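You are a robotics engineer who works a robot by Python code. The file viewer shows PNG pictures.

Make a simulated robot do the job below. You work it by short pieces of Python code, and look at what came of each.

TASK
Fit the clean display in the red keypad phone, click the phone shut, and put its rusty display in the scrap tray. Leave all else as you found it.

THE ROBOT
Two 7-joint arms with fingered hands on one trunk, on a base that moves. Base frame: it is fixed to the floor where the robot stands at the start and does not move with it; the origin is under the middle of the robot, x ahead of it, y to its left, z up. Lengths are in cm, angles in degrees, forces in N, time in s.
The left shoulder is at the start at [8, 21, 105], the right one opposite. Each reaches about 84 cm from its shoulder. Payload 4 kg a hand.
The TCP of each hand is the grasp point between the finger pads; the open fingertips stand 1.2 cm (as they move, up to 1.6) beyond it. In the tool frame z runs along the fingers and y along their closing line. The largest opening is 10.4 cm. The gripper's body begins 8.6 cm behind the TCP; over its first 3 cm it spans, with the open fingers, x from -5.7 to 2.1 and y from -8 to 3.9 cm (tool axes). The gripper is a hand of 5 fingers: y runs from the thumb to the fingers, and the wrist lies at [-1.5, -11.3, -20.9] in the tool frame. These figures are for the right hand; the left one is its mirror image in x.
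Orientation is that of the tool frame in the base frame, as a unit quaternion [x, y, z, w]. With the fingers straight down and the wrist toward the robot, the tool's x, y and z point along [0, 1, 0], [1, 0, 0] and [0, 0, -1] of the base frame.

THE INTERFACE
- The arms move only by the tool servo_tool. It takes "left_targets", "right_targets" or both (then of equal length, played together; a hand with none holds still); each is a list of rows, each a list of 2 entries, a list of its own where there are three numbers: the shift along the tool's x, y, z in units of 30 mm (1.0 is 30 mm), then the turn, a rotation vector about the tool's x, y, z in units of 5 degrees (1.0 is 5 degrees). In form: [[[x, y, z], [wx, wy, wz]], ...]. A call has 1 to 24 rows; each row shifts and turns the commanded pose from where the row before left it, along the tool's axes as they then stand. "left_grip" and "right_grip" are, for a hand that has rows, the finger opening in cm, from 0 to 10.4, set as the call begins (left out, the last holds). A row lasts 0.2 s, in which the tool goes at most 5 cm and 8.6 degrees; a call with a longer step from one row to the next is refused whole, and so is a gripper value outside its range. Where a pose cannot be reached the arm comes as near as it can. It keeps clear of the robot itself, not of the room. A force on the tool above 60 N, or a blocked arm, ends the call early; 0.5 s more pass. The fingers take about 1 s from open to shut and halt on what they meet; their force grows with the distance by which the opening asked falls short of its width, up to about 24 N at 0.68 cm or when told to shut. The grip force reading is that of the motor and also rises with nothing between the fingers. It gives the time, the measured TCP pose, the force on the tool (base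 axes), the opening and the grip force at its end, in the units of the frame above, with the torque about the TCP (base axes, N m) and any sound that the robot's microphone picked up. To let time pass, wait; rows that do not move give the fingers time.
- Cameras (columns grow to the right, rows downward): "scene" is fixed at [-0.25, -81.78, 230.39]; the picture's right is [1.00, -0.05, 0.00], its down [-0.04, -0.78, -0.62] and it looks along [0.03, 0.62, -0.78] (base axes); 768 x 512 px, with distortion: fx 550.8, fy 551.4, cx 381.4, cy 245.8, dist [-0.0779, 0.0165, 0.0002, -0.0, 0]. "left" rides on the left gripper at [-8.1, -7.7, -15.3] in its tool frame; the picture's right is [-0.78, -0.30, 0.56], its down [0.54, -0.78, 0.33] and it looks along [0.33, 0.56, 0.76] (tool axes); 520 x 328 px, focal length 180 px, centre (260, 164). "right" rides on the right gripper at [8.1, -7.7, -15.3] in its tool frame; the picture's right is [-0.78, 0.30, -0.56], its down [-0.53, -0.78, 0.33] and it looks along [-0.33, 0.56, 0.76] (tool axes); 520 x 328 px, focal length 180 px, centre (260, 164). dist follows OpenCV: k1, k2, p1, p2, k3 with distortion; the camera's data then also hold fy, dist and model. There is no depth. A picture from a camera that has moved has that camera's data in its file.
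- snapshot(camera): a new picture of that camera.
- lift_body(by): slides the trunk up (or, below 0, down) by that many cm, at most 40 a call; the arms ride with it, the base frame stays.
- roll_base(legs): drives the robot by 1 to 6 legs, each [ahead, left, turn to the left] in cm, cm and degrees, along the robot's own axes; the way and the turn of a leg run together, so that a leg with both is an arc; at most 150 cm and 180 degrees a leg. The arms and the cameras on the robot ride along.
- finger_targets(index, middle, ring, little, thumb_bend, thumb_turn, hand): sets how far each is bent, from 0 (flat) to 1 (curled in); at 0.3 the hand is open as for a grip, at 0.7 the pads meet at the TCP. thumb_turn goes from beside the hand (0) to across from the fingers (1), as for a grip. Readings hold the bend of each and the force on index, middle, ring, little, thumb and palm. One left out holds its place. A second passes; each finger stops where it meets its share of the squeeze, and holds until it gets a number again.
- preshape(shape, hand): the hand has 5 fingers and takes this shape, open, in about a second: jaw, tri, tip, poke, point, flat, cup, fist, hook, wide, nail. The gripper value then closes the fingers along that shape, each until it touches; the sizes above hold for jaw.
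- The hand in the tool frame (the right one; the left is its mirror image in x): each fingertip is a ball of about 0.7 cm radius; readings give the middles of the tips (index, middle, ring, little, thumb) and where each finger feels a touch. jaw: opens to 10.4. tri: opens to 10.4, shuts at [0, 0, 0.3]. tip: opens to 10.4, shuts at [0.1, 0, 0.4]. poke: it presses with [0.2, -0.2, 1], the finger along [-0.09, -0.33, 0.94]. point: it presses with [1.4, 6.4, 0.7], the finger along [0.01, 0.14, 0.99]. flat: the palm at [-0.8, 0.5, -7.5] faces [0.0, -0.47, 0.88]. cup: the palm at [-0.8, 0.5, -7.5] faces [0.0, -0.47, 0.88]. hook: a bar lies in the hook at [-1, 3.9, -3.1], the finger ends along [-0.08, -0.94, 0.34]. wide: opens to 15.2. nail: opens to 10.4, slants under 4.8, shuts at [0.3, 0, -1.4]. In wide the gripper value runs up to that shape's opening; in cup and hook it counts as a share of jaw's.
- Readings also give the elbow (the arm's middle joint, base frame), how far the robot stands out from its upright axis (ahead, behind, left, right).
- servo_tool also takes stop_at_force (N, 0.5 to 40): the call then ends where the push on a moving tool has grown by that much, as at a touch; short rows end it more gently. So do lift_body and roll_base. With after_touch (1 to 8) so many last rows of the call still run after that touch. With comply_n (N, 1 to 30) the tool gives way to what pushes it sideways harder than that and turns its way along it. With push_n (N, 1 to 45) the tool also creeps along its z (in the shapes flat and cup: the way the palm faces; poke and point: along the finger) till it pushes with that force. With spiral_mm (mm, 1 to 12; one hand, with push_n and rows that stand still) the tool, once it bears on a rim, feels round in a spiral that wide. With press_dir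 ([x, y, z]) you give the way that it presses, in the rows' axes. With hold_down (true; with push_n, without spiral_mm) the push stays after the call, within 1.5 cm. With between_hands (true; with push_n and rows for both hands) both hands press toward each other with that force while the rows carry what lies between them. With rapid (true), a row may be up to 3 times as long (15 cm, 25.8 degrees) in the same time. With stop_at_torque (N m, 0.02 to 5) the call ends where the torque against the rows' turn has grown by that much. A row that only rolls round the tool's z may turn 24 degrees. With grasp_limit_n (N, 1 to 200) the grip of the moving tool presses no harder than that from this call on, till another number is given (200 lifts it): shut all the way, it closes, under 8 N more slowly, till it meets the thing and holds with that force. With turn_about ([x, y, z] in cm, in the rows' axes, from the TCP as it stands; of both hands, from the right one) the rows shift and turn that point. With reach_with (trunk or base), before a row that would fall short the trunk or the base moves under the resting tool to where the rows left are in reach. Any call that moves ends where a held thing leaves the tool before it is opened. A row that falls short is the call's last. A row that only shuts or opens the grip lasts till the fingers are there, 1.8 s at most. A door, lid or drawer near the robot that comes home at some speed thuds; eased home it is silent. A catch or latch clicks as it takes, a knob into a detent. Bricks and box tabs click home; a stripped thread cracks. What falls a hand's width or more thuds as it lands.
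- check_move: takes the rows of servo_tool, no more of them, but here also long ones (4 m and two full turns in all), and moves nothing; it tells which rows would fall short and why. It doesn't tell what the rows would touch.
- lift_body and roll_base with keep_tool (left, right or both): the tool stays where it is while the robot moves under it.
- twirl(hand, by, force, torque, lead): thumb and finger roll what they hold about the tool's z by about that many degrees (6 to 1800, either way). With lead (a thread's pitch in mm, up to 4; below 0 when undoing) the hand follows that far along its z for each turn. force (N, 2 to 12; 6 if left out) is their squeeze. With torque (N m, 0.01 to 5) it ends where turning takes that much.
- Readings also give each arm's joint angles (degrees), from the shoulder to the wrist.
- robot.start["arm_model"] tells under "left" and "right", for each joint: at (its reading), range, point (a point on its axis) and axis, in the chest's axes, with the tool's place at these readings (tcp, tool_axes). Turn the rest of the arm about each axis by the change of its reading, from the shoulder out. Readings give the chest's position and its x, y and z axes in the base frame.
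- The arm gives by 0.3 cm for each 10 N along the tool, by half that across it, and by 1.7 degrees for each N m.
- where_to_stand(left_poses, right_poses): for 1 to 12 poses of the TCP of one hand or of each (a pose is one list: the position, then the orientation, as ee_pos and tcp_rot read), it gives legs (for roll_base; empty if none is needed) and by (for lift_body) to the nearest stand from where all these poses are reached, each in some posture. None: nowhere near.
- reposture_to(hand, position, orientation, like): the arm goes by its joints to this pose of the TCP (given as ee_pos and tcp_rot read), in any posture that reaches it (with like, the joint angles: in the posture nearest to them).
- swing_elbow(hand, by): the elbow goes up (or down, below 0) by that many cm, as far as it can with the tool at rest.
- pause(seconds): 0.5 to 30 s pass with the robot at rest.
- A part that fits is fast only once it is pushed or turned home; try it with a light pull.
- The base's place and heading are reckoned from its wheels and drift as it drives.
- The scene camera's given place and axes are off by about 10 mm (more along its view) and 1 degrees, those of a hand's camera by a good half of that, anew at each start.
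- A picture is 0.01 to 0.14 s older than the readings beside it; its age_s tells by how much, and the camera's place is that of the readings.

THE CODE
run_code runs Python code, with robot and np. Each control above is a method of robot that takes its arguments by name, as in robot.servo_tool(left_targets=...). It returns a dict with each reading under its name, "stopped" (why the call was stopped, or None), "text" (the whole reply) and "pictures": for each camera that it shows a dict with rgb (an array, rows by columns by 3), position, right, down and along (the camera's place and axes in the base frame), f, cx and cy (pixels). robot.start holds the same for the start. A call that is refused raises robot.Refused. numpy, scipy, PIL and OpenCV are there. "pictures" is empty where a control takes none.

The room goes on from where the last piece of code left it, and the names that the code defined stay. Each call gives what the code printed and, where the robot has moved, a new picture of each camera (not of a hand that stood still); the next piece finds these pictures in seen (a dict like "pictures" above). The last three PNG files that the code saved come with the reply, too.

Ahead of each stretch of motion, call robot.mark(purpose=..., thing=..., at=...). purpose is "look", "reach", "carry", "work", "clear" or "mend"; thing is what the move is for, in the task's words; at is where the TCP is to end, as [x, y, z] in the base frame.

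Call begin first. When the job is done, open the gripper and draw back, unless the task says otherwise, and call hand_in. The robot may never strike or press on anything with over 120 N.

Request:
begin()

```text
The code runs in /workdir/runs/start0.
time: 0.0
left_ee_pos: [46.2, 29.19, 97.47]
left_tcp_rot: [0.707, 0.707, -0.002, 0.0]
left_wrist_force: [-0.9, -0.5, 0.3]
left_wrist_torque: [0.0, 0.03, 0.02]
left_finger_gap: 10.35
left_grip_force: 0.1
left_shape: jaw
left_bend: [0.3, 0.3, 0.3, 0.3, 0.3, 0.97]
left_finger forces: [0.1, 0.0, 0.0, 0.1, 0.0, 0.0]
left_fingertips: [[-0.64, 5.84, 0.3], [1.09, 5.95, 0.42], [2.78, 6.07, -0.01], [4.29, 5.71, -1.88], [-0.01, -5.88, 0.2]]
left_joint angles: [51.7, 70.6, -35.7, 109.7, 56.2, -115.4, 25.6]
left_elbow: [24.07, 43.51, 93.6]
right_ee_pos: [51.96, -5.31, 95.14]
right_tcp_rot: [0.707, 0.707, -0.001, 0.0]
right_wrist_force: [0.9, 0.2, 0.7]
right_wrist_torque: [0.02, 0.02, 0.02]
right_finger_gap: 10.37
right_grip_force: 0.1
right_shape: jaw
right_bend: [0.3, 0.3, 0.3, 0.3, 0.3, 0.97]
right_finger forces: [0.0, 0.1, 0.0, 0.0, 0.0, 0.0]
right_fingertips: [[0.58, 5.77, 0.29], [-1.06, 5.92, 0.32], [-2.82, 5.96, -0.04], [-4.25, 5.69, -1.9], [-0.05, -5.91, 0.16]]
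right_joint angles: [-37.0, 61.2, 17.2, 96.5, -32.4, -115.3, -1.2]
right_elbow: [27.87, -5.44, 89.07]
trunk travel left (down, up): [-42.5, 41.5]
robot x, y, heading: [-0.03, 0.14, 0.3]
stands out: [59.5, 27.0, 51.2, 29.9]
chest position: [0.31, 0.1, 104.99]
chest axes: [[1.0, 0.0, -0.0026], [0.0, 1.0, -0.0013], [0.0026, 0.0013, 1.0]]
at 0 s; pictures: scene, right, left
```

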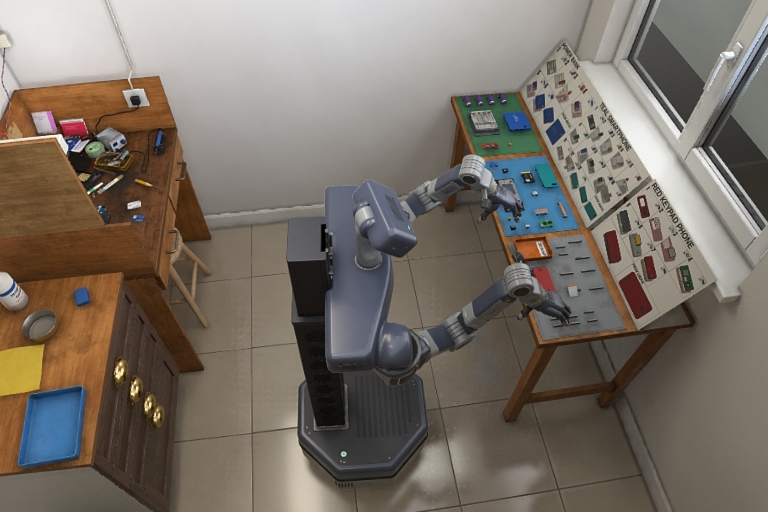

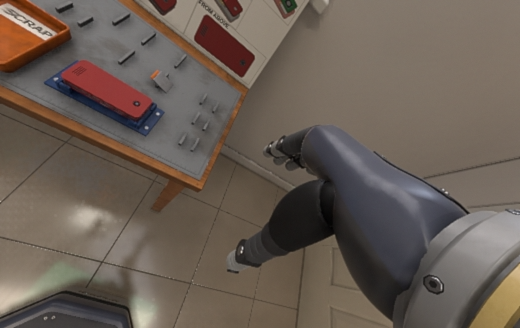

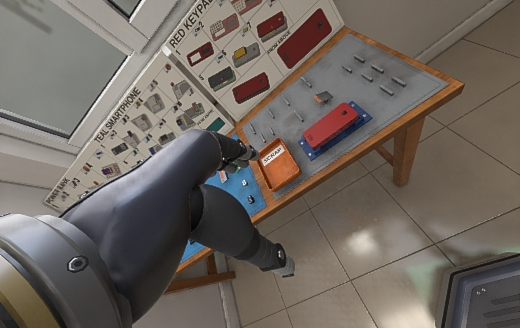

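```python
from PIL import Image
import numpy as np, cv2
print(robot.start.keys())
for k,v in robot.start['pictures'].items():
    print(k,{a:(b if a!='rgb' else b.shape) for a,b in v.items()})
def crop(p,box,s,name):
    im=Image.fromarray(p['rgb'] if isinstance(p,dict) else p).crop(box)
    im=im.resize((int(im.width*s),int(im.height*s)),Image.BICUBIC); im.save(name)
P=robot.start['pictures']
crop(P['scene'],(490,160,730,360),5,'a.png')
crop(P['right'],(0,0,300,200),4,'b.png')
crop(P['left'],(160,0,470,210),4,'c.png')
print(robot.start['arm_model'])
print(robot.start['text'])
```

```text
dict_keys(['stopped', 'text', 'time', 'left_ee_pos', 'left_tcp_rot', 'left_wrist_force', 'left_wrist_torque', 'left_finger_gap', 'left_grip_force', 'left_shape', 'left_bend', 'left_finger forces', 'left_fingertips', 'left_joint angles', 'left_elbow', 'right_ee_pos', 'right_tcp_rot', 'right_wrist_force', 'right_wrist_torque', 'right_finger_gap', 'right_grip_force', 'right_shape', 'right_bend', 'right_finger forces', 'right_fingertips', 'right_joint angles', 'right_elbow', 'trunk travel left (down, up)', 'robot x, y, heading', 'stands out', 'chest position', 'chest axes', 'pictures', 'arm_model'])
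scene {'position': array([ -0.25, -81.78, 230.39]), 'right': array([ 0.9988, -0.0493,  0.    ]), 'down': array([-0.0387, -0.7836, -0.6201]), 'along': array([ 0.0306,  0.6193, -0.7845]), 'f': 550.8, 'cx': 381.4, 'cy': 245.8, 'fy': 551.4, 'dist': array([-0.0779,  0.0165,  0.0002, -0.    ,  0.    ]), 'model': 'radial', 'age_s': 0.086, 'rgb': (512, 768, 3)}
right {'position': array([ 44.26,   2.83, 110.46]), 'right': array([ 0.2968, -0.7746,  0.5584]), 'down': array([-0.7766, -0.536 , -0.331 ]), 'along': array([ 0.5557, -0.3354, -0.7607]), 'f': 179.5, 'cx': 260.0, 'cy': 164.0, 'age_s': 0.086, 'rgb': (328, 520, 3)}
left {'position': array([ 38.47,  21.1 , 112.77]), 'right': array([-0.2968, -0.7769, -0.5552]), 'down': array([-0.7771,  0.5344, -0.3325]), 'along': array([ 0.5551,  0.3327, -0.7623]), 'f': 179.5, 'cx': 260.0, 'cy': 164.0, 'age_s': 0.092, 'rgb': (328, 520, 3)}
{'left': {'at': [51.72, 70.61, -35.71, 109.74, 56.23, -115.39, 25.65], 'range': [[-107.0, 107.0], [-66.0, 124.0], [-147.0, 147.0], [2.0, 147.0], [-164.0, 164.0], [-115.0, 115.0], [-172.0, 172.0]], 'point': [[7.71, 20.86, 7.06], [7.72, 20.87, 0.06], [12.99, 27.53, -2.91], [24.03, 43.4, -11.36], [26.24, 38.34, -3.26], [34.18, 30.33, 13.75], [38.41, 30.34, 8.17]], 'axis': [[-0.0026, -0.0013, 1.0], [0.785, -0.6195, 0.0013], [-0.5852, -0.7409, 0.3295], [0.5188, -0.6544, -0.5501], [-0.3889, 0.3924, -0.8335], [-0.3445, -0.9011, -0.2634], [-0.6052, -0.0013, 0.7961]], 'slides': [False, False, False, False, False, False, False], 'tcp': [45.61, 28.87, -7.13], 'tool_axes': [[-0.0001, 1.0, 0.0016], [1.0, 0.0001, 0.0042], [0.0042, 0.0016, -1.0]]}, 'right': {'at': [-36.98, 61.21, 17.18, 96.48, -32.44, -115.34, -1.23], 'range': [[-107.0, 107.0], [-66.0, 124.0], [-147.0, 147.0], [2.0, 147.0], [-164.0, 164.0], [-115.0, 115.0],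 [-172.0, 172.0]], 'point': [[7.71, -21.14, 7.0], [7.72, -21.13, 0.0], [14.04, -16.38, -4.31], [27.68, -5.38, -16.05], [30.58, -6.63, -6.76], [39.98, -7.04, 11.34], [44.21, -7.03, 5.77]], 'axis': [[0.0026, 0.0013, -1.0], [0.6016, -0.7988, 0.0006], [0.7013, 0.5278, -0.4791], [0.4618, -0.8484, -0.2587], [0.4605, -0.02, 0.8875], [-0.017, -0.9998, -0.0137], [0.605, 0.0007, -0.7962]], 'slides': [False, False, False, False, False, False, False], 'tcp': [51.41, -5.52, -9.54], 'tool_axes': [[-0.0001, 1.0, 0.0008], [1.0, 0.0001, 0.004], [0.004, 0.0008, -1.0]]}}
time: 0.0
left_ee_pos: [46.2, 29.19, 97.47]
left_tcp_rot: [0.707, 0.707, -0.002, 0.0]
left_wrist_force: [-0.9, -0.5, 0.3]
left_wrist_torque: [0.0, 0.03, 0.02]
left_finger_gap: 10.35
left_grip_force: 0.1
left_shape: jaw
left_bend: [0.3, 0.3, 0.3, 0.3, 0.3, 0.97]
left_finger forces: [0.1, 0.0, 0.0, 0.1, 0.0, 0.0]
left_fingertips: [[-0.64, 5.84, 0.3], [1.09, 5.95, 0.42], [2.78, 6.07, -0.01], [4.29, 5.71, -1.88], [-0.01, -5.88, 0.2]]
left_joint angles: [51.7, 70.6, -35.7, 109.7, 56.2, -115.4, 25.6]
left_elbow: [24.07, 43.51, 93.6]
right_ee_pos: [51.96, -5.31, 95.14]
right_tcp_rot: [0.707, 0.707, -0.001, 0.0]
right_wrist_force: [0.9, 0.2, 0.7]
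right_wrist_torque: [0.02, 0.02, 0.02]
right_finger_gap: 10.37
right_grip_force: 0.1
right_shape: jaw
right_bend: [0.3, 0.3, 0.3, 0.3, 0.3, 0.97]
right_finger forces: [0.0, 0.1, 0.0, 0.0, 0.0, 0.0]
right_fingertips: [[0.58, 5.77, 0.29], [-1.06, 5.92, 0.32], [-2.82, 5.96, -0.04], [-4.25, 5.69, -1.9], [-0.05, -5.91, 0.16]]
right_joint angles: [-37.0, 61.2, 17.2, 96.5, -32.4, -115.3, -1.2]
right_elbow: [27.87, -5.44, 89.07]
trunk travel left (down, up): [-42.5, 41.5]
robot x, y, heading: [-0.03, 0.14, 0.3]
stands out: [59.5, 27.0, 51.2, 29.9]
chest position: [0.31, 0.1, 104.99]
chest axes: [[1.0, 0.0, -0.0026], [0.0, 1.0, -0.0013], [0.0026, 0.0013, 1.0]]
at 0 s; pictures: a.png, b.png, c.png
```

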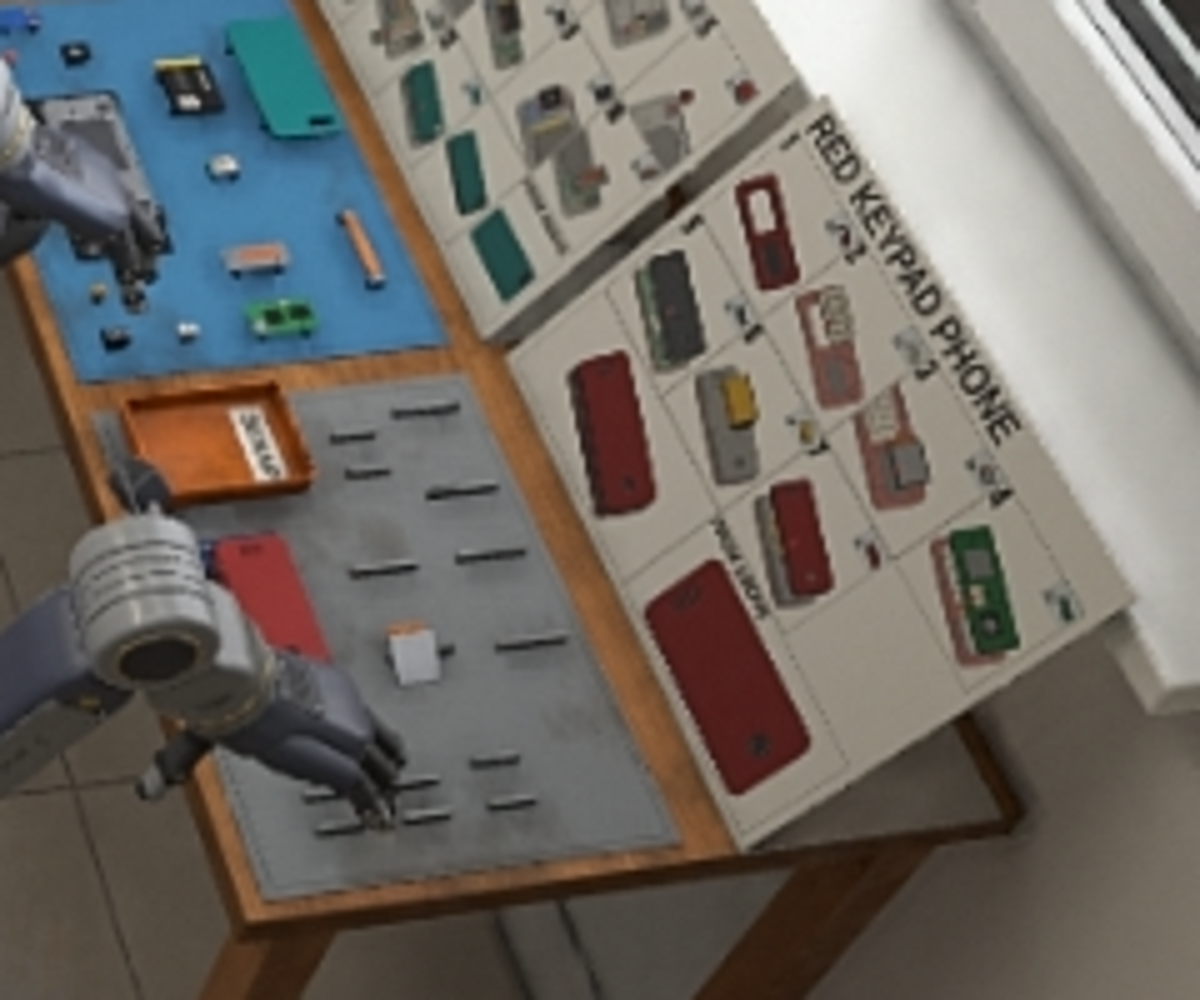

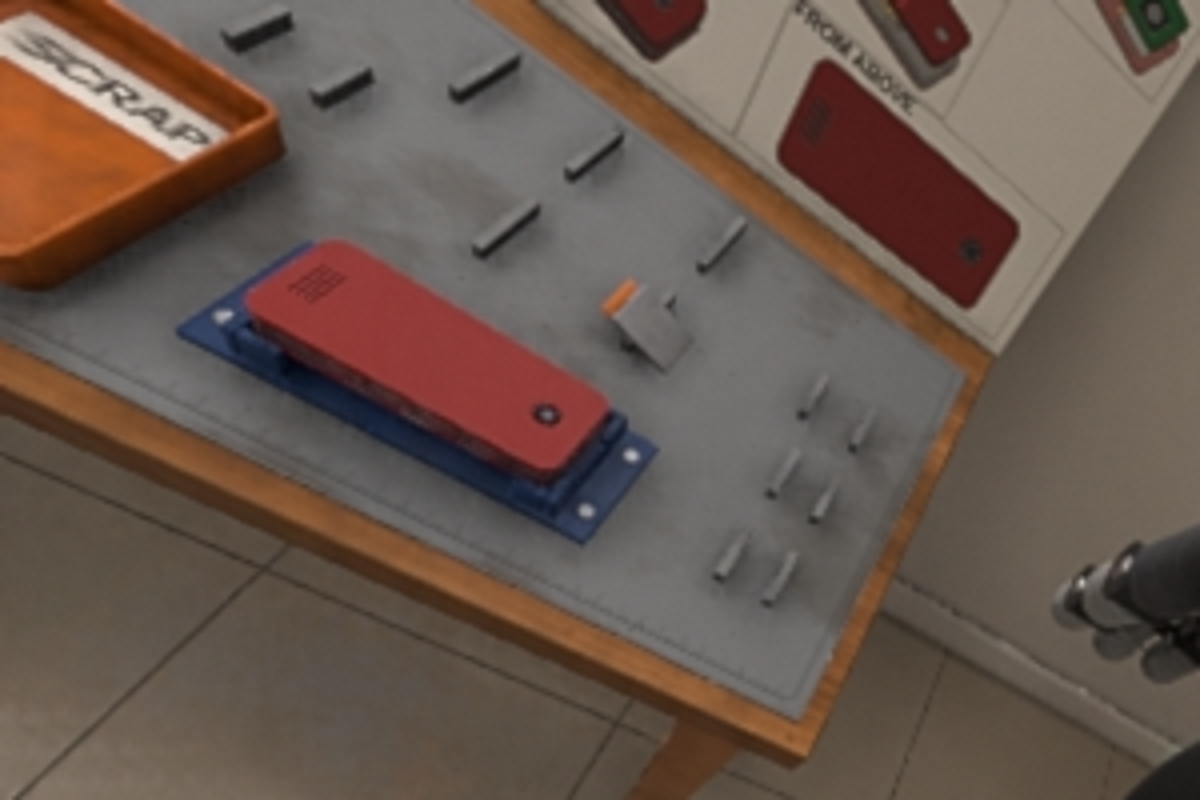

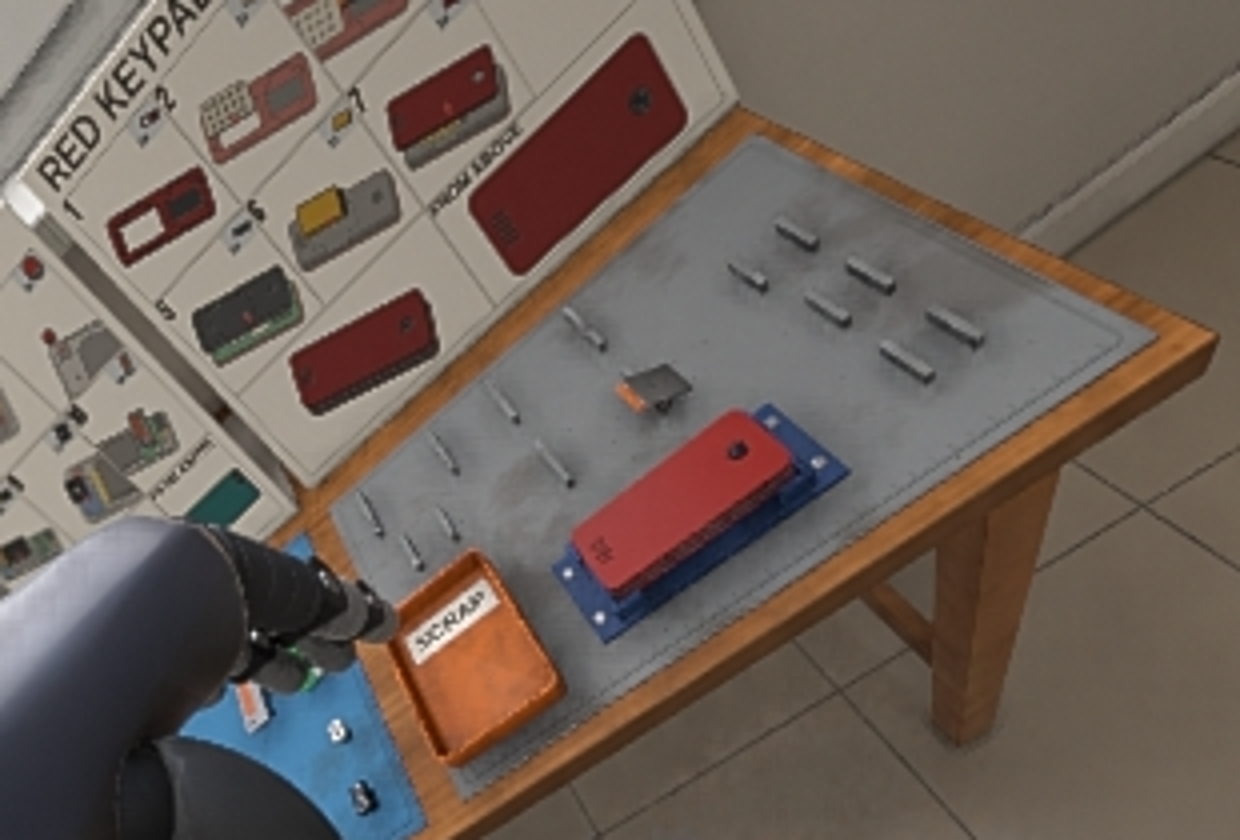

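```python
def snap(cam,n=1):
    ps=[robot.snapshot(camera=cam)['pictures'][cam] for i in range(n)]
    p=dict(ps[-1]); p['rgb']=np.clip(np.mean([q['rgb'].astype(float) for q in ps],0)+0.5,0,255).astype(np.uint8)
    return p
S0={c:snap(c,6) for c in ['scene','left','right']}
crop(S0['scene'],(585,175,720,335),8,'a.png')
crop(S0['left'],(160,0,350,130),7,'b.png')
crop(S0['right'],(35,45,185,145),9,'c.png')
```

```text
at 0 s; pictures: a.png, b.png, c.png
```

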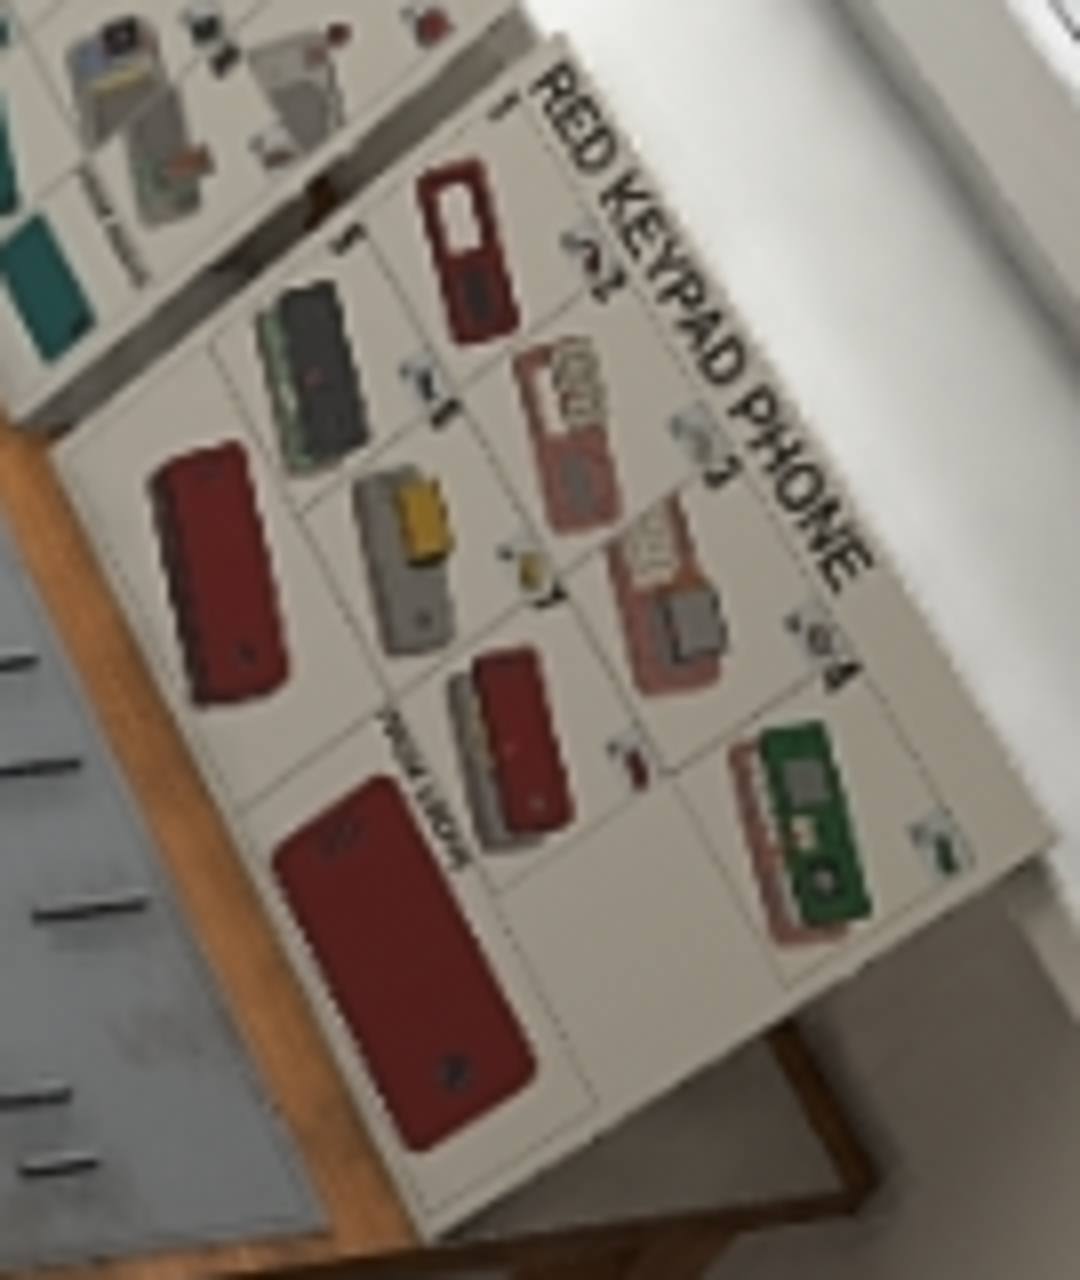

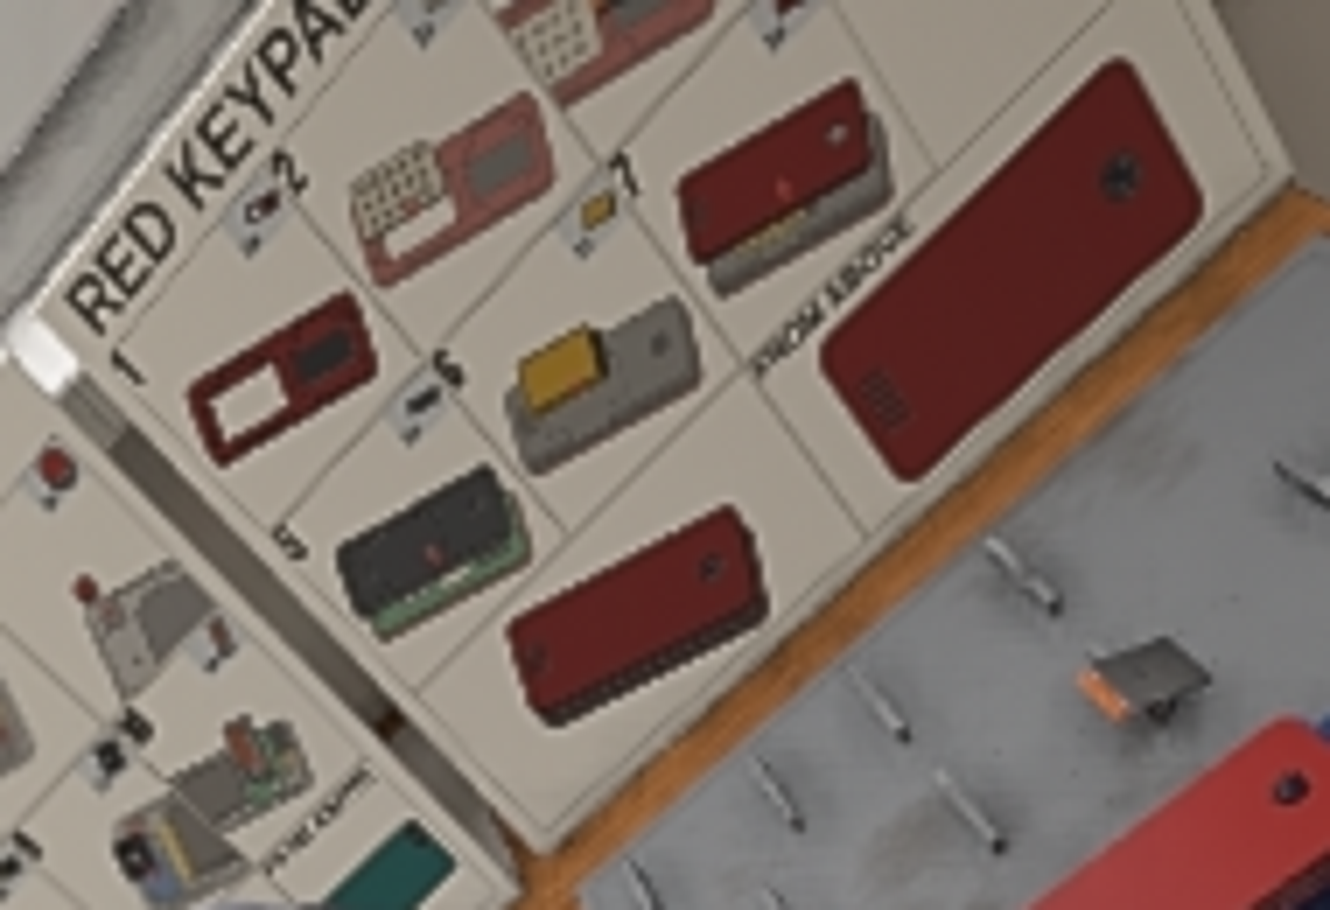

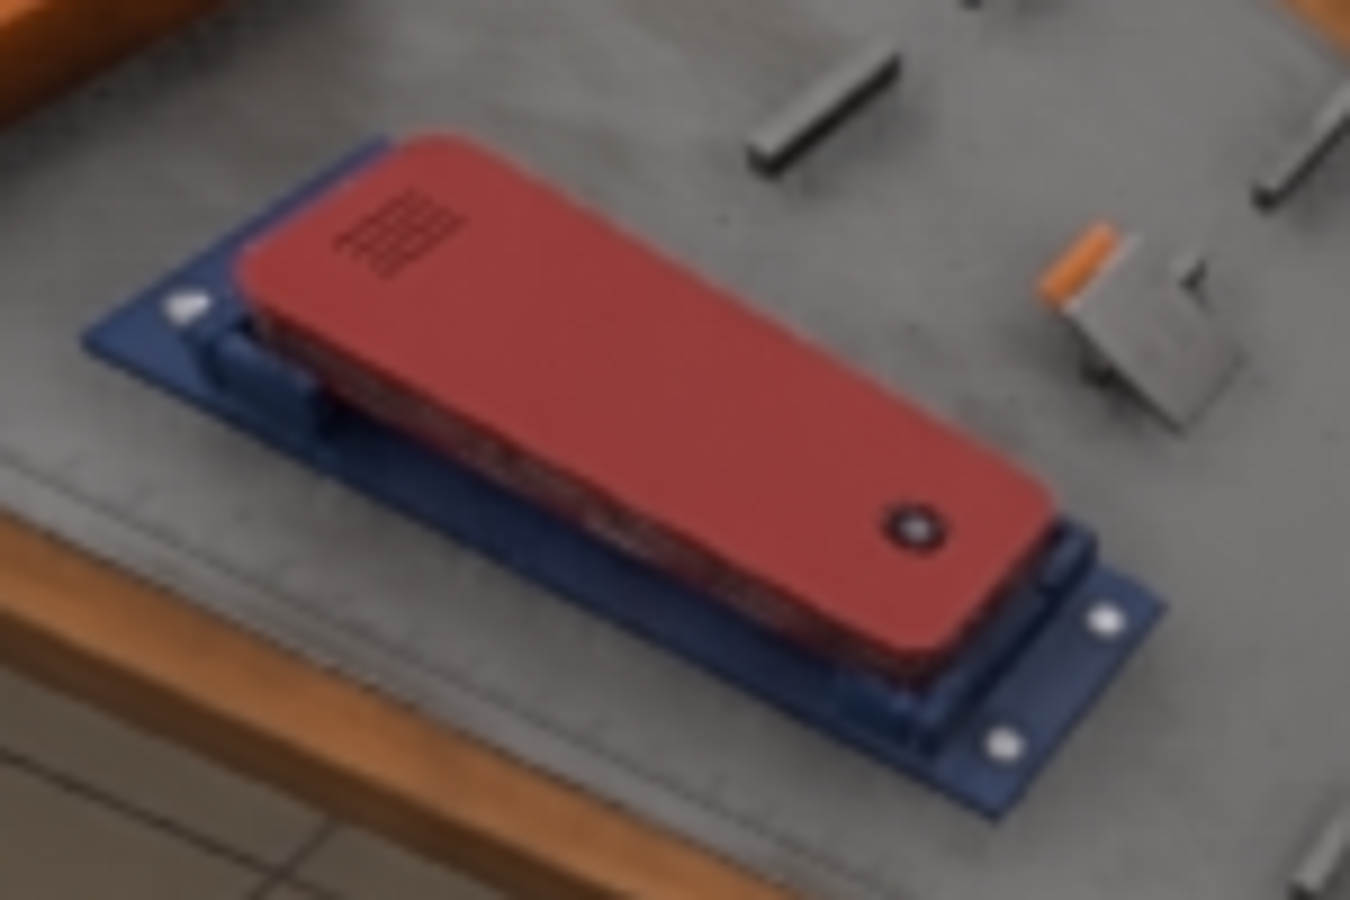

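```python
from scipy.spatial.transform import Rotation as Rot
from scipy.optimize import least_squares
def ray(p,u,v):
    fy=p.get('fy',p['f'])
    if 'dist' in p and p['dist'] is not None:
        K=np.array([[p['f'],0,p['cx']],[0,fy,p['cy']],[0,0,1.]])
        x,y=cv2.undistortPoints(np.array([[[u,v]]],float),K,np.array(p['dist'],float))[0,0]
    else: x,y=(u-p['cx'])/p['f'],(v-p['cy'])/fy
    d=np.array(p['right'])*x+np.array(p['down'])*y+np.array(p['along'])
    return np.array(p['position'],float),d/np.linalg.norm(d)
def proj(p,X):
    X=np.atleast_2d(X)-p['position']
    z=X@p['along']; x=X@p['right']/z; y=X@p['down']/z
    if 'dist' in p and p['dist'] is not None:
        k1,k2,p1,p2,k3=p['dist']; r2=x*x+y*y; g=1+k1*r2+k2*r2**2+k3*r2**3
        x,y=x*g+2*p1*x*y+p2*(r2+2*x*x),y*g+p1*(r2+2*y*y)+2*p2*x*y
    return np.c_[x*p['f']+p['cx'],y*p.get('fy',p['f'])+p['cy']]
def tri(obs):
    A=np.zeros((3,3));b=np.zeros(3);R=[]
    for p,u,v in obs:
        o,d=ray(p,u,v);M=np.eye(3)-np.outer(d,d);A+=M;b+=M@o;R.append((o,M))
    X=np.linalg.solve(A,b)
    return X.round(2),[round(float(np.linalg.norm(M@(X-o))),2) for o,M in R]
def onz(p,u,v,z):
    o,d=ray(p,u,v); return o+d*(z-o[2])/d[2]
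R_=S0['right'];L_=S0['left'];C_=S0['scene']
pts={'lens':[(R_,35+915/9,45+527/9),(L_,160+737/4,451/4)],
'scrA(near,-y)':[(R_,35+1003/9,45+745/9),(L_,160+818/4,463/4)],
'scrB(far,-y)':[(R_,35+1104/9,45+620/9),(L_,160+772/4,421/4)],
'scrC(near,+y)':[(R_,35+187/9,45+305/9),(L_,160+600/4,618/4)],
'grille':[(R_,35+400/9,45+233/9),(L_,160+601/4,549/4),(C_,490+251/5,160+548/5)],
'flex':[(R_,35+1080/9,45+265/9),(L_,160+630/4,397/4),(C_,490+407/5,160+628/5)],
'matcorner near -y':[(R_,800/4,718/4),(L_,160+1158/4,337/4),(C_,490+266/5,160+898/5)],
'matcorner far -y':[(R_,966/4,374/4),(L_,160+752/4,135/4),(C_,490+680/5,160+841/5)],
}
for k,o in pts.items(): print(k,tri(o))
def ortho(p,z,x0,x1,y0,y1,s):
    # picture: up = +x, left = +y
    xs=np.arange(x1,x0,-1/s); ys=np.arange(y1,y0,-1/s)
    Y,X=np.meshgrid(ys,xs)
    uv=proj(p,np.c_[X.ravel(),Y.ravel(),np.full(X.size,z)]).reshape(X.shape+(2,)).astype(np.float32)
    return cv2.remap(p['rgb'],uv[...,0]-0.5,uv[...,1]-0.5,cv2.INTER_CUBIC)
```

```text
lens (array([62.61, 14.31, 78.55]), [0.52, 0.52])
scrA(near,-y) (array([61.  , 11.36, 75.86]), [0.54, 0.54])
scrB(far,-y) (array([64.62, 11.58, 76.16]), [0.53, 0.53])
scrC(near,+y) (array([59.98, 24.79, 76.08]), [0.5, 0.5])
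grille (array([59.29, 21.88, 82.03]), [1.76, 0.48, 1.46])
flex (array([68.17, 16.22, 80.5 ]), [1.34, 0.7, 0.72])
matcorner near -y (array([56.09, -0.85, 77.11]), [1.44, 0.37, 1.23])
matcorner far -y (array([82.59,  1.17, 77.69]), [0.89, 0.75, 0.18])
at 0 s; pictures: none, as the robot has not moved
```

```python
def grid(im,x0,x1,y0,y1,s,step=5):
    im=im.copy()
    for x in np.arange(np.ceil(x0/step)*step,x1,step):
        r=int(round((x1-x)*s)); cv2.line(im,(0,r),(12,r),(255,255,0),1); cv2.putText(im,'%g'%x,(14,r+4),0,0.4,(255,255,0),1)
        for y in np.arange(np.ceil(y0/step)*step,y1,step):
            c=int(round((y1-y)*s)); cv2.drawMarker(im,(c,r),(255,255,0),cv2.MARKER_CROSS,5,1)
    for y in np.arange(np.ceil(y0/step)*step,y1,step):
        c=int(round((y1-y)*s)); cv2.putText(im,'%g'%y,(c-8,12),0,0.4,(255,255,0),1)
    return im
B=(50,88,-5,45,24)
for n,p in zip('abc',[R_,L_,C_]):
    Image.fromarray(grid(ortho(p,76,*B),*B)).save(n+'.png')
```

```text
at 0 s; pictures: a.png, b.png, c.png
```

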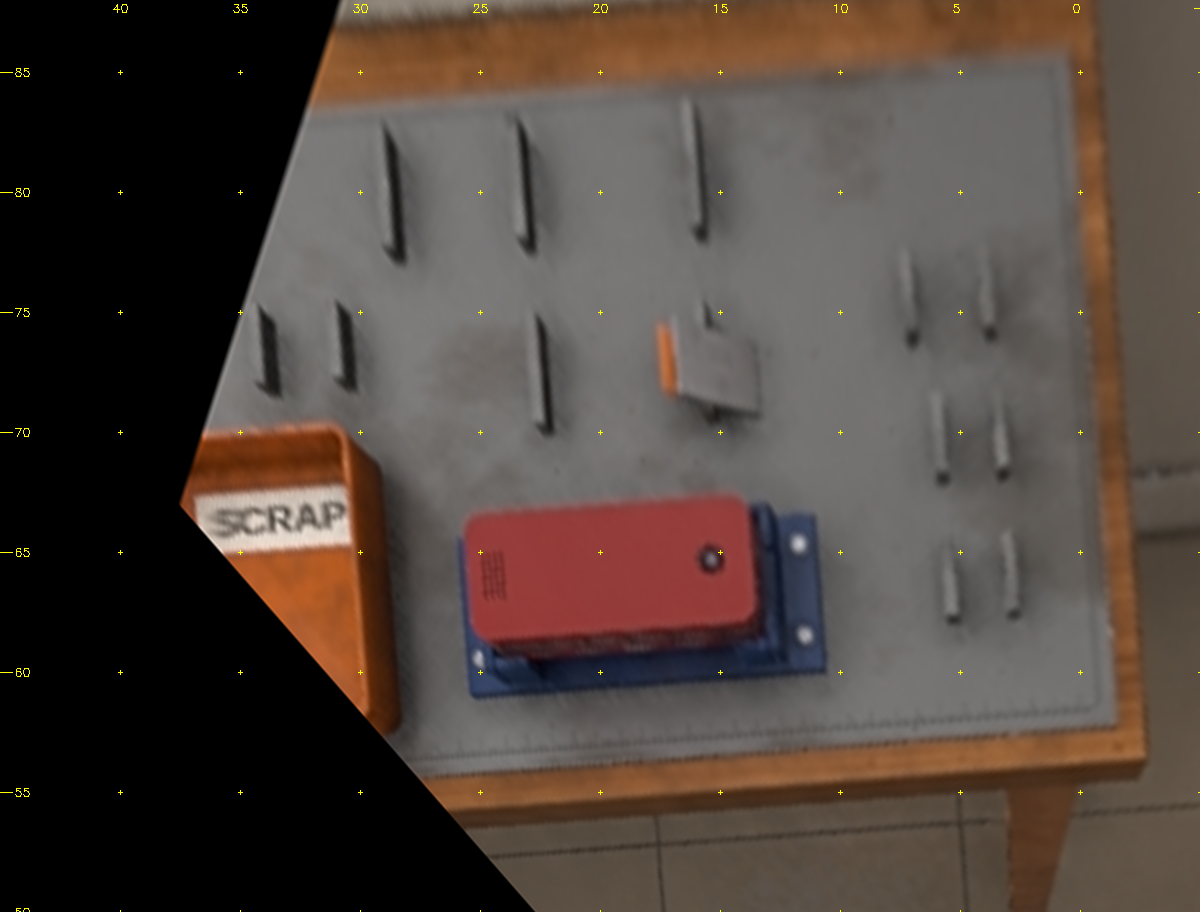

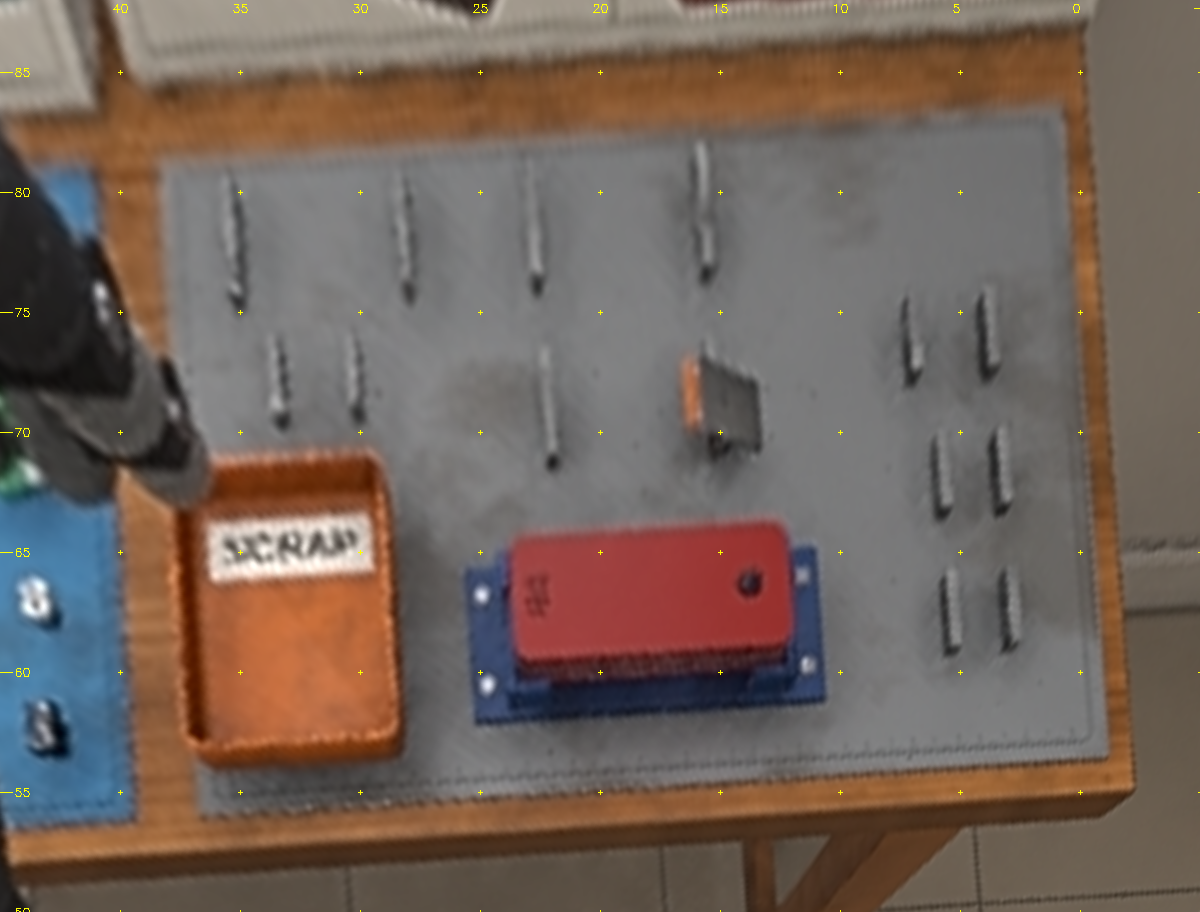

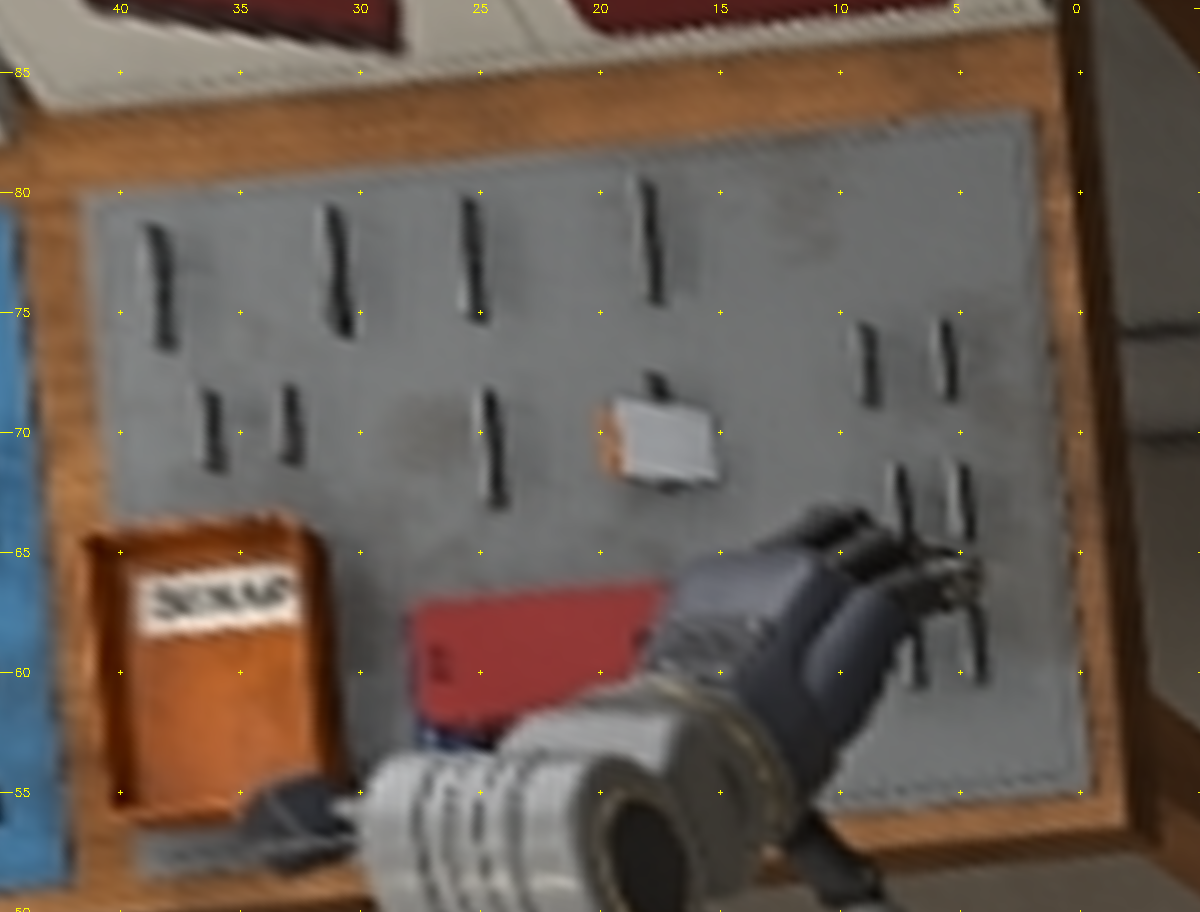

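```python
import pickle,time
last=robot.start
def upd(r):
    global last
    last=r; return r
def pose(h,r=None):
    r=r or last
    return np.array(r[h+'_ee_pos'],float),Rot.from_quat(r[h+'_tcp_rot'])
DOWN=Rot.from_matrix(np.array([[0,1,0],[1,0,0],[0,0,-1.]]).T)
def yawR(a): return Rot.from_euler('z',a,degrees=True)*DOWN
def rows_from(poses,p0,R0):
    rows=[]
    for p,R in poses:
        rows.append([list(map(float,R0.inv().apply(np.array(p)-p0)/3.0)),list(map(float,np.degrees((R0.inv()*R).as_rotvec())/5.0))])
        p0,R0=np.array(p,float),R
    return rows
CAM={}
for h in ['left','right']:
    p,R=pose(h,robot.start); c=S0[h]
    CAM[h]=(R.inv().apply(c['position']-p),R.inv().apply(np.array([c['right'],c['down'],c['along']])))
    print(h,CAM[h][0].round(2),CAM[h][1].round(3))
c,Ax=CAM['right']
hull=np.array([[x,y,z] for x in(-5.8,2.4) for y in(-7,7.4) for z in(-12.9,1.1)])
C=np.array([58,4,84.]);T=np.array([62.3,16.5,78.5])
for px in [(110,100),(90,160),(160,70)]:
  v=Ax.T@np.array([(px[0]-260)/179.5,(px[1]-164)/179.5,1]);v/=np.linalg.norm(v)
  w=(T-C)/np.linalg.norm(T-C)
  R1=Rot.align_vectors([w],[v])[0]
  for roll in range(0,360,20):
    R=Rot.from_rotvec(w*np.radians(roll))*R1
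    p=C-R.apply(c); W=p+R.apply([-1.5,-11.3,-20.9]); H=p+R.apply(hull)
    if W[0]<62 and p[2]>76: print(px,roll,'tcp',p.round(0),'wrist',W.round(0),'hull zmin',H[:,2].min().round(0),'ymax',H[:,1].max().round(0),'z',R.apply([0,0,1]).round(2),'y',R.apply([0,1,0]).round(2))
```

```text
left [ -8.13  -7.77 -15.26] [[-0.775 -0.295  0.558]
 [ 0.535 -0.776  0.333]
 [ 0.335  0.557  0.76 ]]
right [  8.12  -7.72 -15.32] [[-0.775  0.296 -0.558]
 [-0.536 -0.776  0.333]
 [-0.334  0.557  0.76 ]]
(110, 100) 0 tcp [51. 22. 85.] wrist [50. -1. 91.] hull zmin 75.0 ymax 26.0 z [0.24 0.95 0.21] y [-0.49  0.31 -0.82]
(110, 100) 20 tcp [54. 22. 89.] wrist [52. -1. 92.] hull zmin 80.0 ymax 27.0 z [0.43 0.88 0.2 ] y [-0.65  0.46 -0.6 ]
(110, 100) 40 tcp [59. 22. 91.] wrist [54. -2. 93.] hull zmin 85.0 ymax 28.0 z [0.59 0.79 0.13] y [-0.73  0.6  -0.33]
(110, 100) 60 tcp [63. 20. 92.] wrist [56. -2. 94.] hull zmin 89.0 ymax 27.0 z [0.72 0.7  0.01] y [-0.7   0.72 -0.04]
(110, 100) 80 tcp [68. 19. 91.] wrist [58. -3. 93.] hull zmin 87.0 ymax 25.0 z [ 0.78  0.6  -0.15] y [-0.56  0.79  0.23]
(110, 100) 100 tcp [71. 16. 89.] wrist [60. -4. 92.] hull zmin 84.0 ymax 24.0 z [ 0.78  0.52 -0.33] y [-0.35  0.82  0.46]
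(110, 100) 120 tcp [74. 14. 86.] wrist [61. -5. 91.] hull zmin 79.0 ymax 21.0 z [ 0.72  0.47 -0.51] y [-0.08  0.79  0.61]
(110, 100) 140 tcp [75. 12. 82.] wrist [61. -6. 89.] hull zmin 75.0 ymax 19.0 z [ 0.6   0.44 -0.67] y [0.22 0.71 0.66]
(110, 100) 160 tcp [75. 10. 77.] wrist [61. -7. 86.] hull zmin 72.0 ymax 16.0 z [ 0.44  0.44 -0.78] y [0.51 0.6  0.62]
(110, 100) 320 tcp [49. 19. 77.] wrist [49. -3. 87.] hull zmin 68.0 ymax 20.0 z [-0.11  0.99  0.04] y [ 0.04  0.04 -1.  ]
(110, 100) 340 tcp [49. 20. 81.] wrist [49. -2. 89.] hull zmin 71.0 ymax 23.0 z [0.06 0.99 0.15] y [-0.25  0.16 -0.96]
(90, 160) 0 tcp [50. 21. 82.] wrist [51.  0. 93.] hull zmin 74.0 ymax 24.0 z [ 0.2   0.98 -0.04] y [-0.58  0.09 -0.81]
(90, 160) 20 tcp [53. 22. 86.] wrist [54. -0. 94.] hull zmin 80.0 ymax 26.0 z [ 0.32  0.95 -0.02] y [-0.77  0.25 -0.58]
(90, 160) 40 tcp [56. 22. 89.] wrist [56. -1. 94.] hull zmin 84.0 ymax 27.0 z [ 0.44  0.9  -0.04] y [-0.86  0.41 -0.3 ]
(90, 160) 60 tcp [60. 22. 91.] wrist [59. -2. 94.] hull zmin 88.0 ymax 27.0 z [ 0.54  0.84 -0.1 ] y [-0.84  0.54  0.02]
(90, 160) 80 tcp [65. 20. 91.] wrist [61. -3. 93.] hull zmin 86.0 ymax 26.0 z [ 0.6   0.78 -0.19] y [-0.71  0.63  0.32]
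(90, 160) 160 tcp [75. 12. 80.] wrist [61. -7. 84.] hull zmin 73.0 ymax 17.0 z [ 0.47  0.63 -0.62] y [0.44 0.44 0.78]
(90, 160) 340 tcp [49. 20. 78.] wrist [50. -0. 91.] hull zmin 70.0 ymax 22.0 z [ 0.09  0.99 -0.1 ] y [-0.31 -0.07 -0.95]
(160, 70) 0 tcp [53. 22. 86.] wrist [49. -1. 89.] hull zmin 74.0 ymax 27.0 z [0.28 0.88 0.37] y [-0.28  0.45 -0.85]
(160, 70) 20 tcp [56. 22. 89.] wrist [50. -1. 91.] hull zmin 78.0 ymax 28.0 z [0.51 0.79 0.34] y [-0.45  0.58 -0.68]
(160, 70) 40 tcp [61. 21. 91.] wrist [51. -0. 93.] hull zmin 82.0 ymax 29.0 z [0.7  0.68 0.23] y [-0.53  0.71 -0.46]
(160, 70) 60 tcp [65. 20. 91.] wrist [54. -1. 94.] hull zmin 86.0 ymax 28.0 z [0.83 0.56 0.07] y [-0.54  0.82 -0.22]
(160, 70) 80 tcp [69. 18. 90.] wrist [56. -1. 94.] hull zmin 87.0 ymax 25.0 z [ 0.88  0.45 -0.14] y [-0.45  0.89  0.02]
(160, 70) 100 tcp [72. 16. 87.] wrist [58. -2. 94.] hull zmin 83.0 ymax 23.0 z [ 0.86  0.36 -0.37] y [-0.29  0.93  0.23]
(160, 70) 120 tcp [74. 14. 84.] wrist [60. -3. 93.] hull zmin 79.0 ymax 21.0 z [ 0.76  0.3  -0.58] y [-0.07  0.92  0.39]
(160, 70) 140 tcp [75. 12. 80.] wrist [62. -5. 91.] hull zmin 74.0 ymax 19.0 z [ 0.59  0.28 -0.76] y [0.19 0.87 0.46]
(160, 70) 320 tcp [49. 20. 78.] wrist [49. -3. 84.] hull zmin 67.0 ymax 23.0 z [-0.16  0.96  0.21] y [ 0.2   0.24 -0.95]
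(160, 70) 340 tcp [50. 21. 82.] wrist [48. -2. 86.] hull zmin 71.0 ymax 25.0 z [0.05 0.94 0.33] y [-0.06  0.33 -0.94]
at 0 s; pictures: none, as the robot has not moved
```

```python
rng=np.random.default_rng(0)
gx,gy,gz=np.meshgrid(np.linspace(-5.8,2.4,3),np.linspace(-7,7.4,4),np.linspace(-12.9,1.1,4))
hp=np.c_[gx.ravel(),gy.ravel(),gz.ravel()]
extra=np.array([c,[-1.5,-11.3,-20.9],[-1.5,-7,-15]]); rad=np.r_[np.zeros(len(hp)),3,6,5]
HP=np.vstack([hp,extra])
def dbox(P,lo,hi): return np.linalg.norm(np.maximum(0,np.maximum(np.array(lo)-P,P-np.array(hi))),axis=-1)
boxes=[([53.5,-2.5,0],[100,120,76.5]),([53.5,11,75],[88,40,100]),([51.5,3.5,89.5],[75,28,104]),([44,9,92],[75,42,112]),([84,-2,75],[110,60,120])]
T=np.array([62,16,78.5]);res=[]
for i in range(150000):
    R=Rot.from_rotvec(rng.normal(0,0.6,3))*DOWN
    px=np.array([rng.uniform(50,260),rng.uniform(40,280)])
    if px[0]>170 and px[1]>70: continue
    v=Ax.T@np.array([(px[0]-260)/179.5,(px[1]-164)/179.5,1]);n=np.linalg.norm(v);v/=n
    w=R.apply(v);el=np.degrees(np.arcsin(-w[2]))
    if not 20<el<48: continue
    D=rng.uniform(10,24);C=T-D*w;p=C-R.apply(c);H=p+R.apply(HP)
    if min((dbox(H,*b)-rad).min() for b in boxes)<1.5: continue
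    W=H[-2]
    if np.linalg.norm(W-[8,-21,105])>58: continue
    res.append((D/n,D,el,px,p,R,C,W))
res.sort(key=lambda t:t[0])
for t in res[:25]: print(round(t[0],1),round(t[1],1),round(t[2]),t[3].round(),'tcp',t[4].round(),'cam',t[6].round(),'W',t[7].round(),'z',t[5].apply([0,0,1]).round(2),'y',t[5].apply([0,1,0]).round(2))
```

```text
10.0 16.6 26 [56. 43.] tcp [47. 11. 70.] cam [48. 22. 86.] W [37. 23. 88.] z [ 0.31 -0.08 -0.95] y [ 0.21 -0.97  0.15]
12.8 19.5 25 [73. 77.] tcp [46. 11. 73.] cam [46. 23. 87.] W [34. 24. 88.] z [ 0.39 -0.17 -0.9 ] y [ 0.24 -0.93  0.28]
14.1 19.8 22 [105.  78.] tcp [47. 10. 75.] cam [46. 25. 86.] W [35. 26. 87.] z [ 0.36 -0.35 -0.87] y [ 0.33 -0.82  0.47]
14.4 22.1 23 [ 56. 216.] tcp [48. 12. 69.] cam [42. 13. 87.] W [31. 18. 85.] z [ 0.78  0.23 -0.59] y [-0.02 -0.92 -0.38]
14.6 21.3 20 [101.  58.] tcp [48.  4. 77.] cam [42. 20. 86.] W [32. 16. 89.] z [ 0.4  -0.33 -0.86] y [ 0.64 -0.57  0.51]
15.0 23.0 20 [ 56. 115.] tcp [62. -2. 85.] cam [44.  4. 87.] W [39. -6. 88.] z [ 0.8   0.02 -0.6 ] y [0.59 0.18 0.79]
15.0 23.8 36 [ 56. 247.] tcp [64. -0. 85.] cam [47.  4. 92.] W [41. -6. 90.] z [ 0.73  0.31 -0.61] y [ 0.68 -0.24  0.69]
15.1 21.9 27 [ 79. 109.] tcp [45. 20. 76.] cam [46.  6. 89.] W [34.  5. 92.] z [ 0.41  0.88 -0.25] y [ 0.05 -0.29 -0.95]
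15.1 24.0 23 [58. 73.] tcp [56. -3. 82.] cam [42.  8. 88.] W [34. -0. 91.] z [ 0.61 -0.18 -0.77] y [ 0.78 -0.06  0.63]
15.1 22.4 25 [ 73. 108.] tcp [51.  1. 78.] cam [42. 14. 88.] W [32.  9. 89.] z [ 0.56 -0.15 -0.82] y [ 0.67 -0.51  0.55]
15.3 23.7 26 [ 53. 208.] tcp [62. -1. 85.] cam [44.  4. 89.] W [39. -6. 87.] z [ 0.81  0.25 -0.53] y [ 0.56 -0.1   0.82]
16.1 23.8 22 [ 71. 116.] tcp [54. -1. 81.] cam [41. 11. 88.] W [32.  3. 89.] z [ 0.68 -0.15 -0.72] y [ 0.68 -0.23  0.69]
16.3 23.7 21 [107.  53.] tcp [44. 11. 71.] cam [40. 21. 87.] W [29. 19. 88.] z [ 0.43  0.04 -0.9 ] y [ 0.47 -0.86  0.18]
16.4 23.9 22 [ 71. 141.] tcp [49.  3. 79.] cam [40. 17. 87.] W [29. 13. 86.] z [ 0.67 -0.19 -0.72] y [ 0.48 -0.62  0.62]
16.5 23.0 22 [122.  57.] tcp [45. 16. 71.] cam [44. 27. 87.] W [32. 28. 88.] z [ 0.44 -0.04 -0.9 ] y [ 0.22 -0.96  0.15]
16.8 23.3 24 [ 93. 125.] tcp [47. 10. 73.] cam [41. 20. 88.] W [30. 20. 86.] z [ 0.62  0.02 -0.79] y [ 0.27 -0.94  0.19]
17.7 23.8 28 [108. 108.] tcp [46. 11. 75.] cam [49. -0. 90.] W [38. -5. 91.] z [ 0.06  0.95 -0.32] y [ 0.4  -0.32 -0.86]
at 0 s; pictures: none, as the robot has not moved
```

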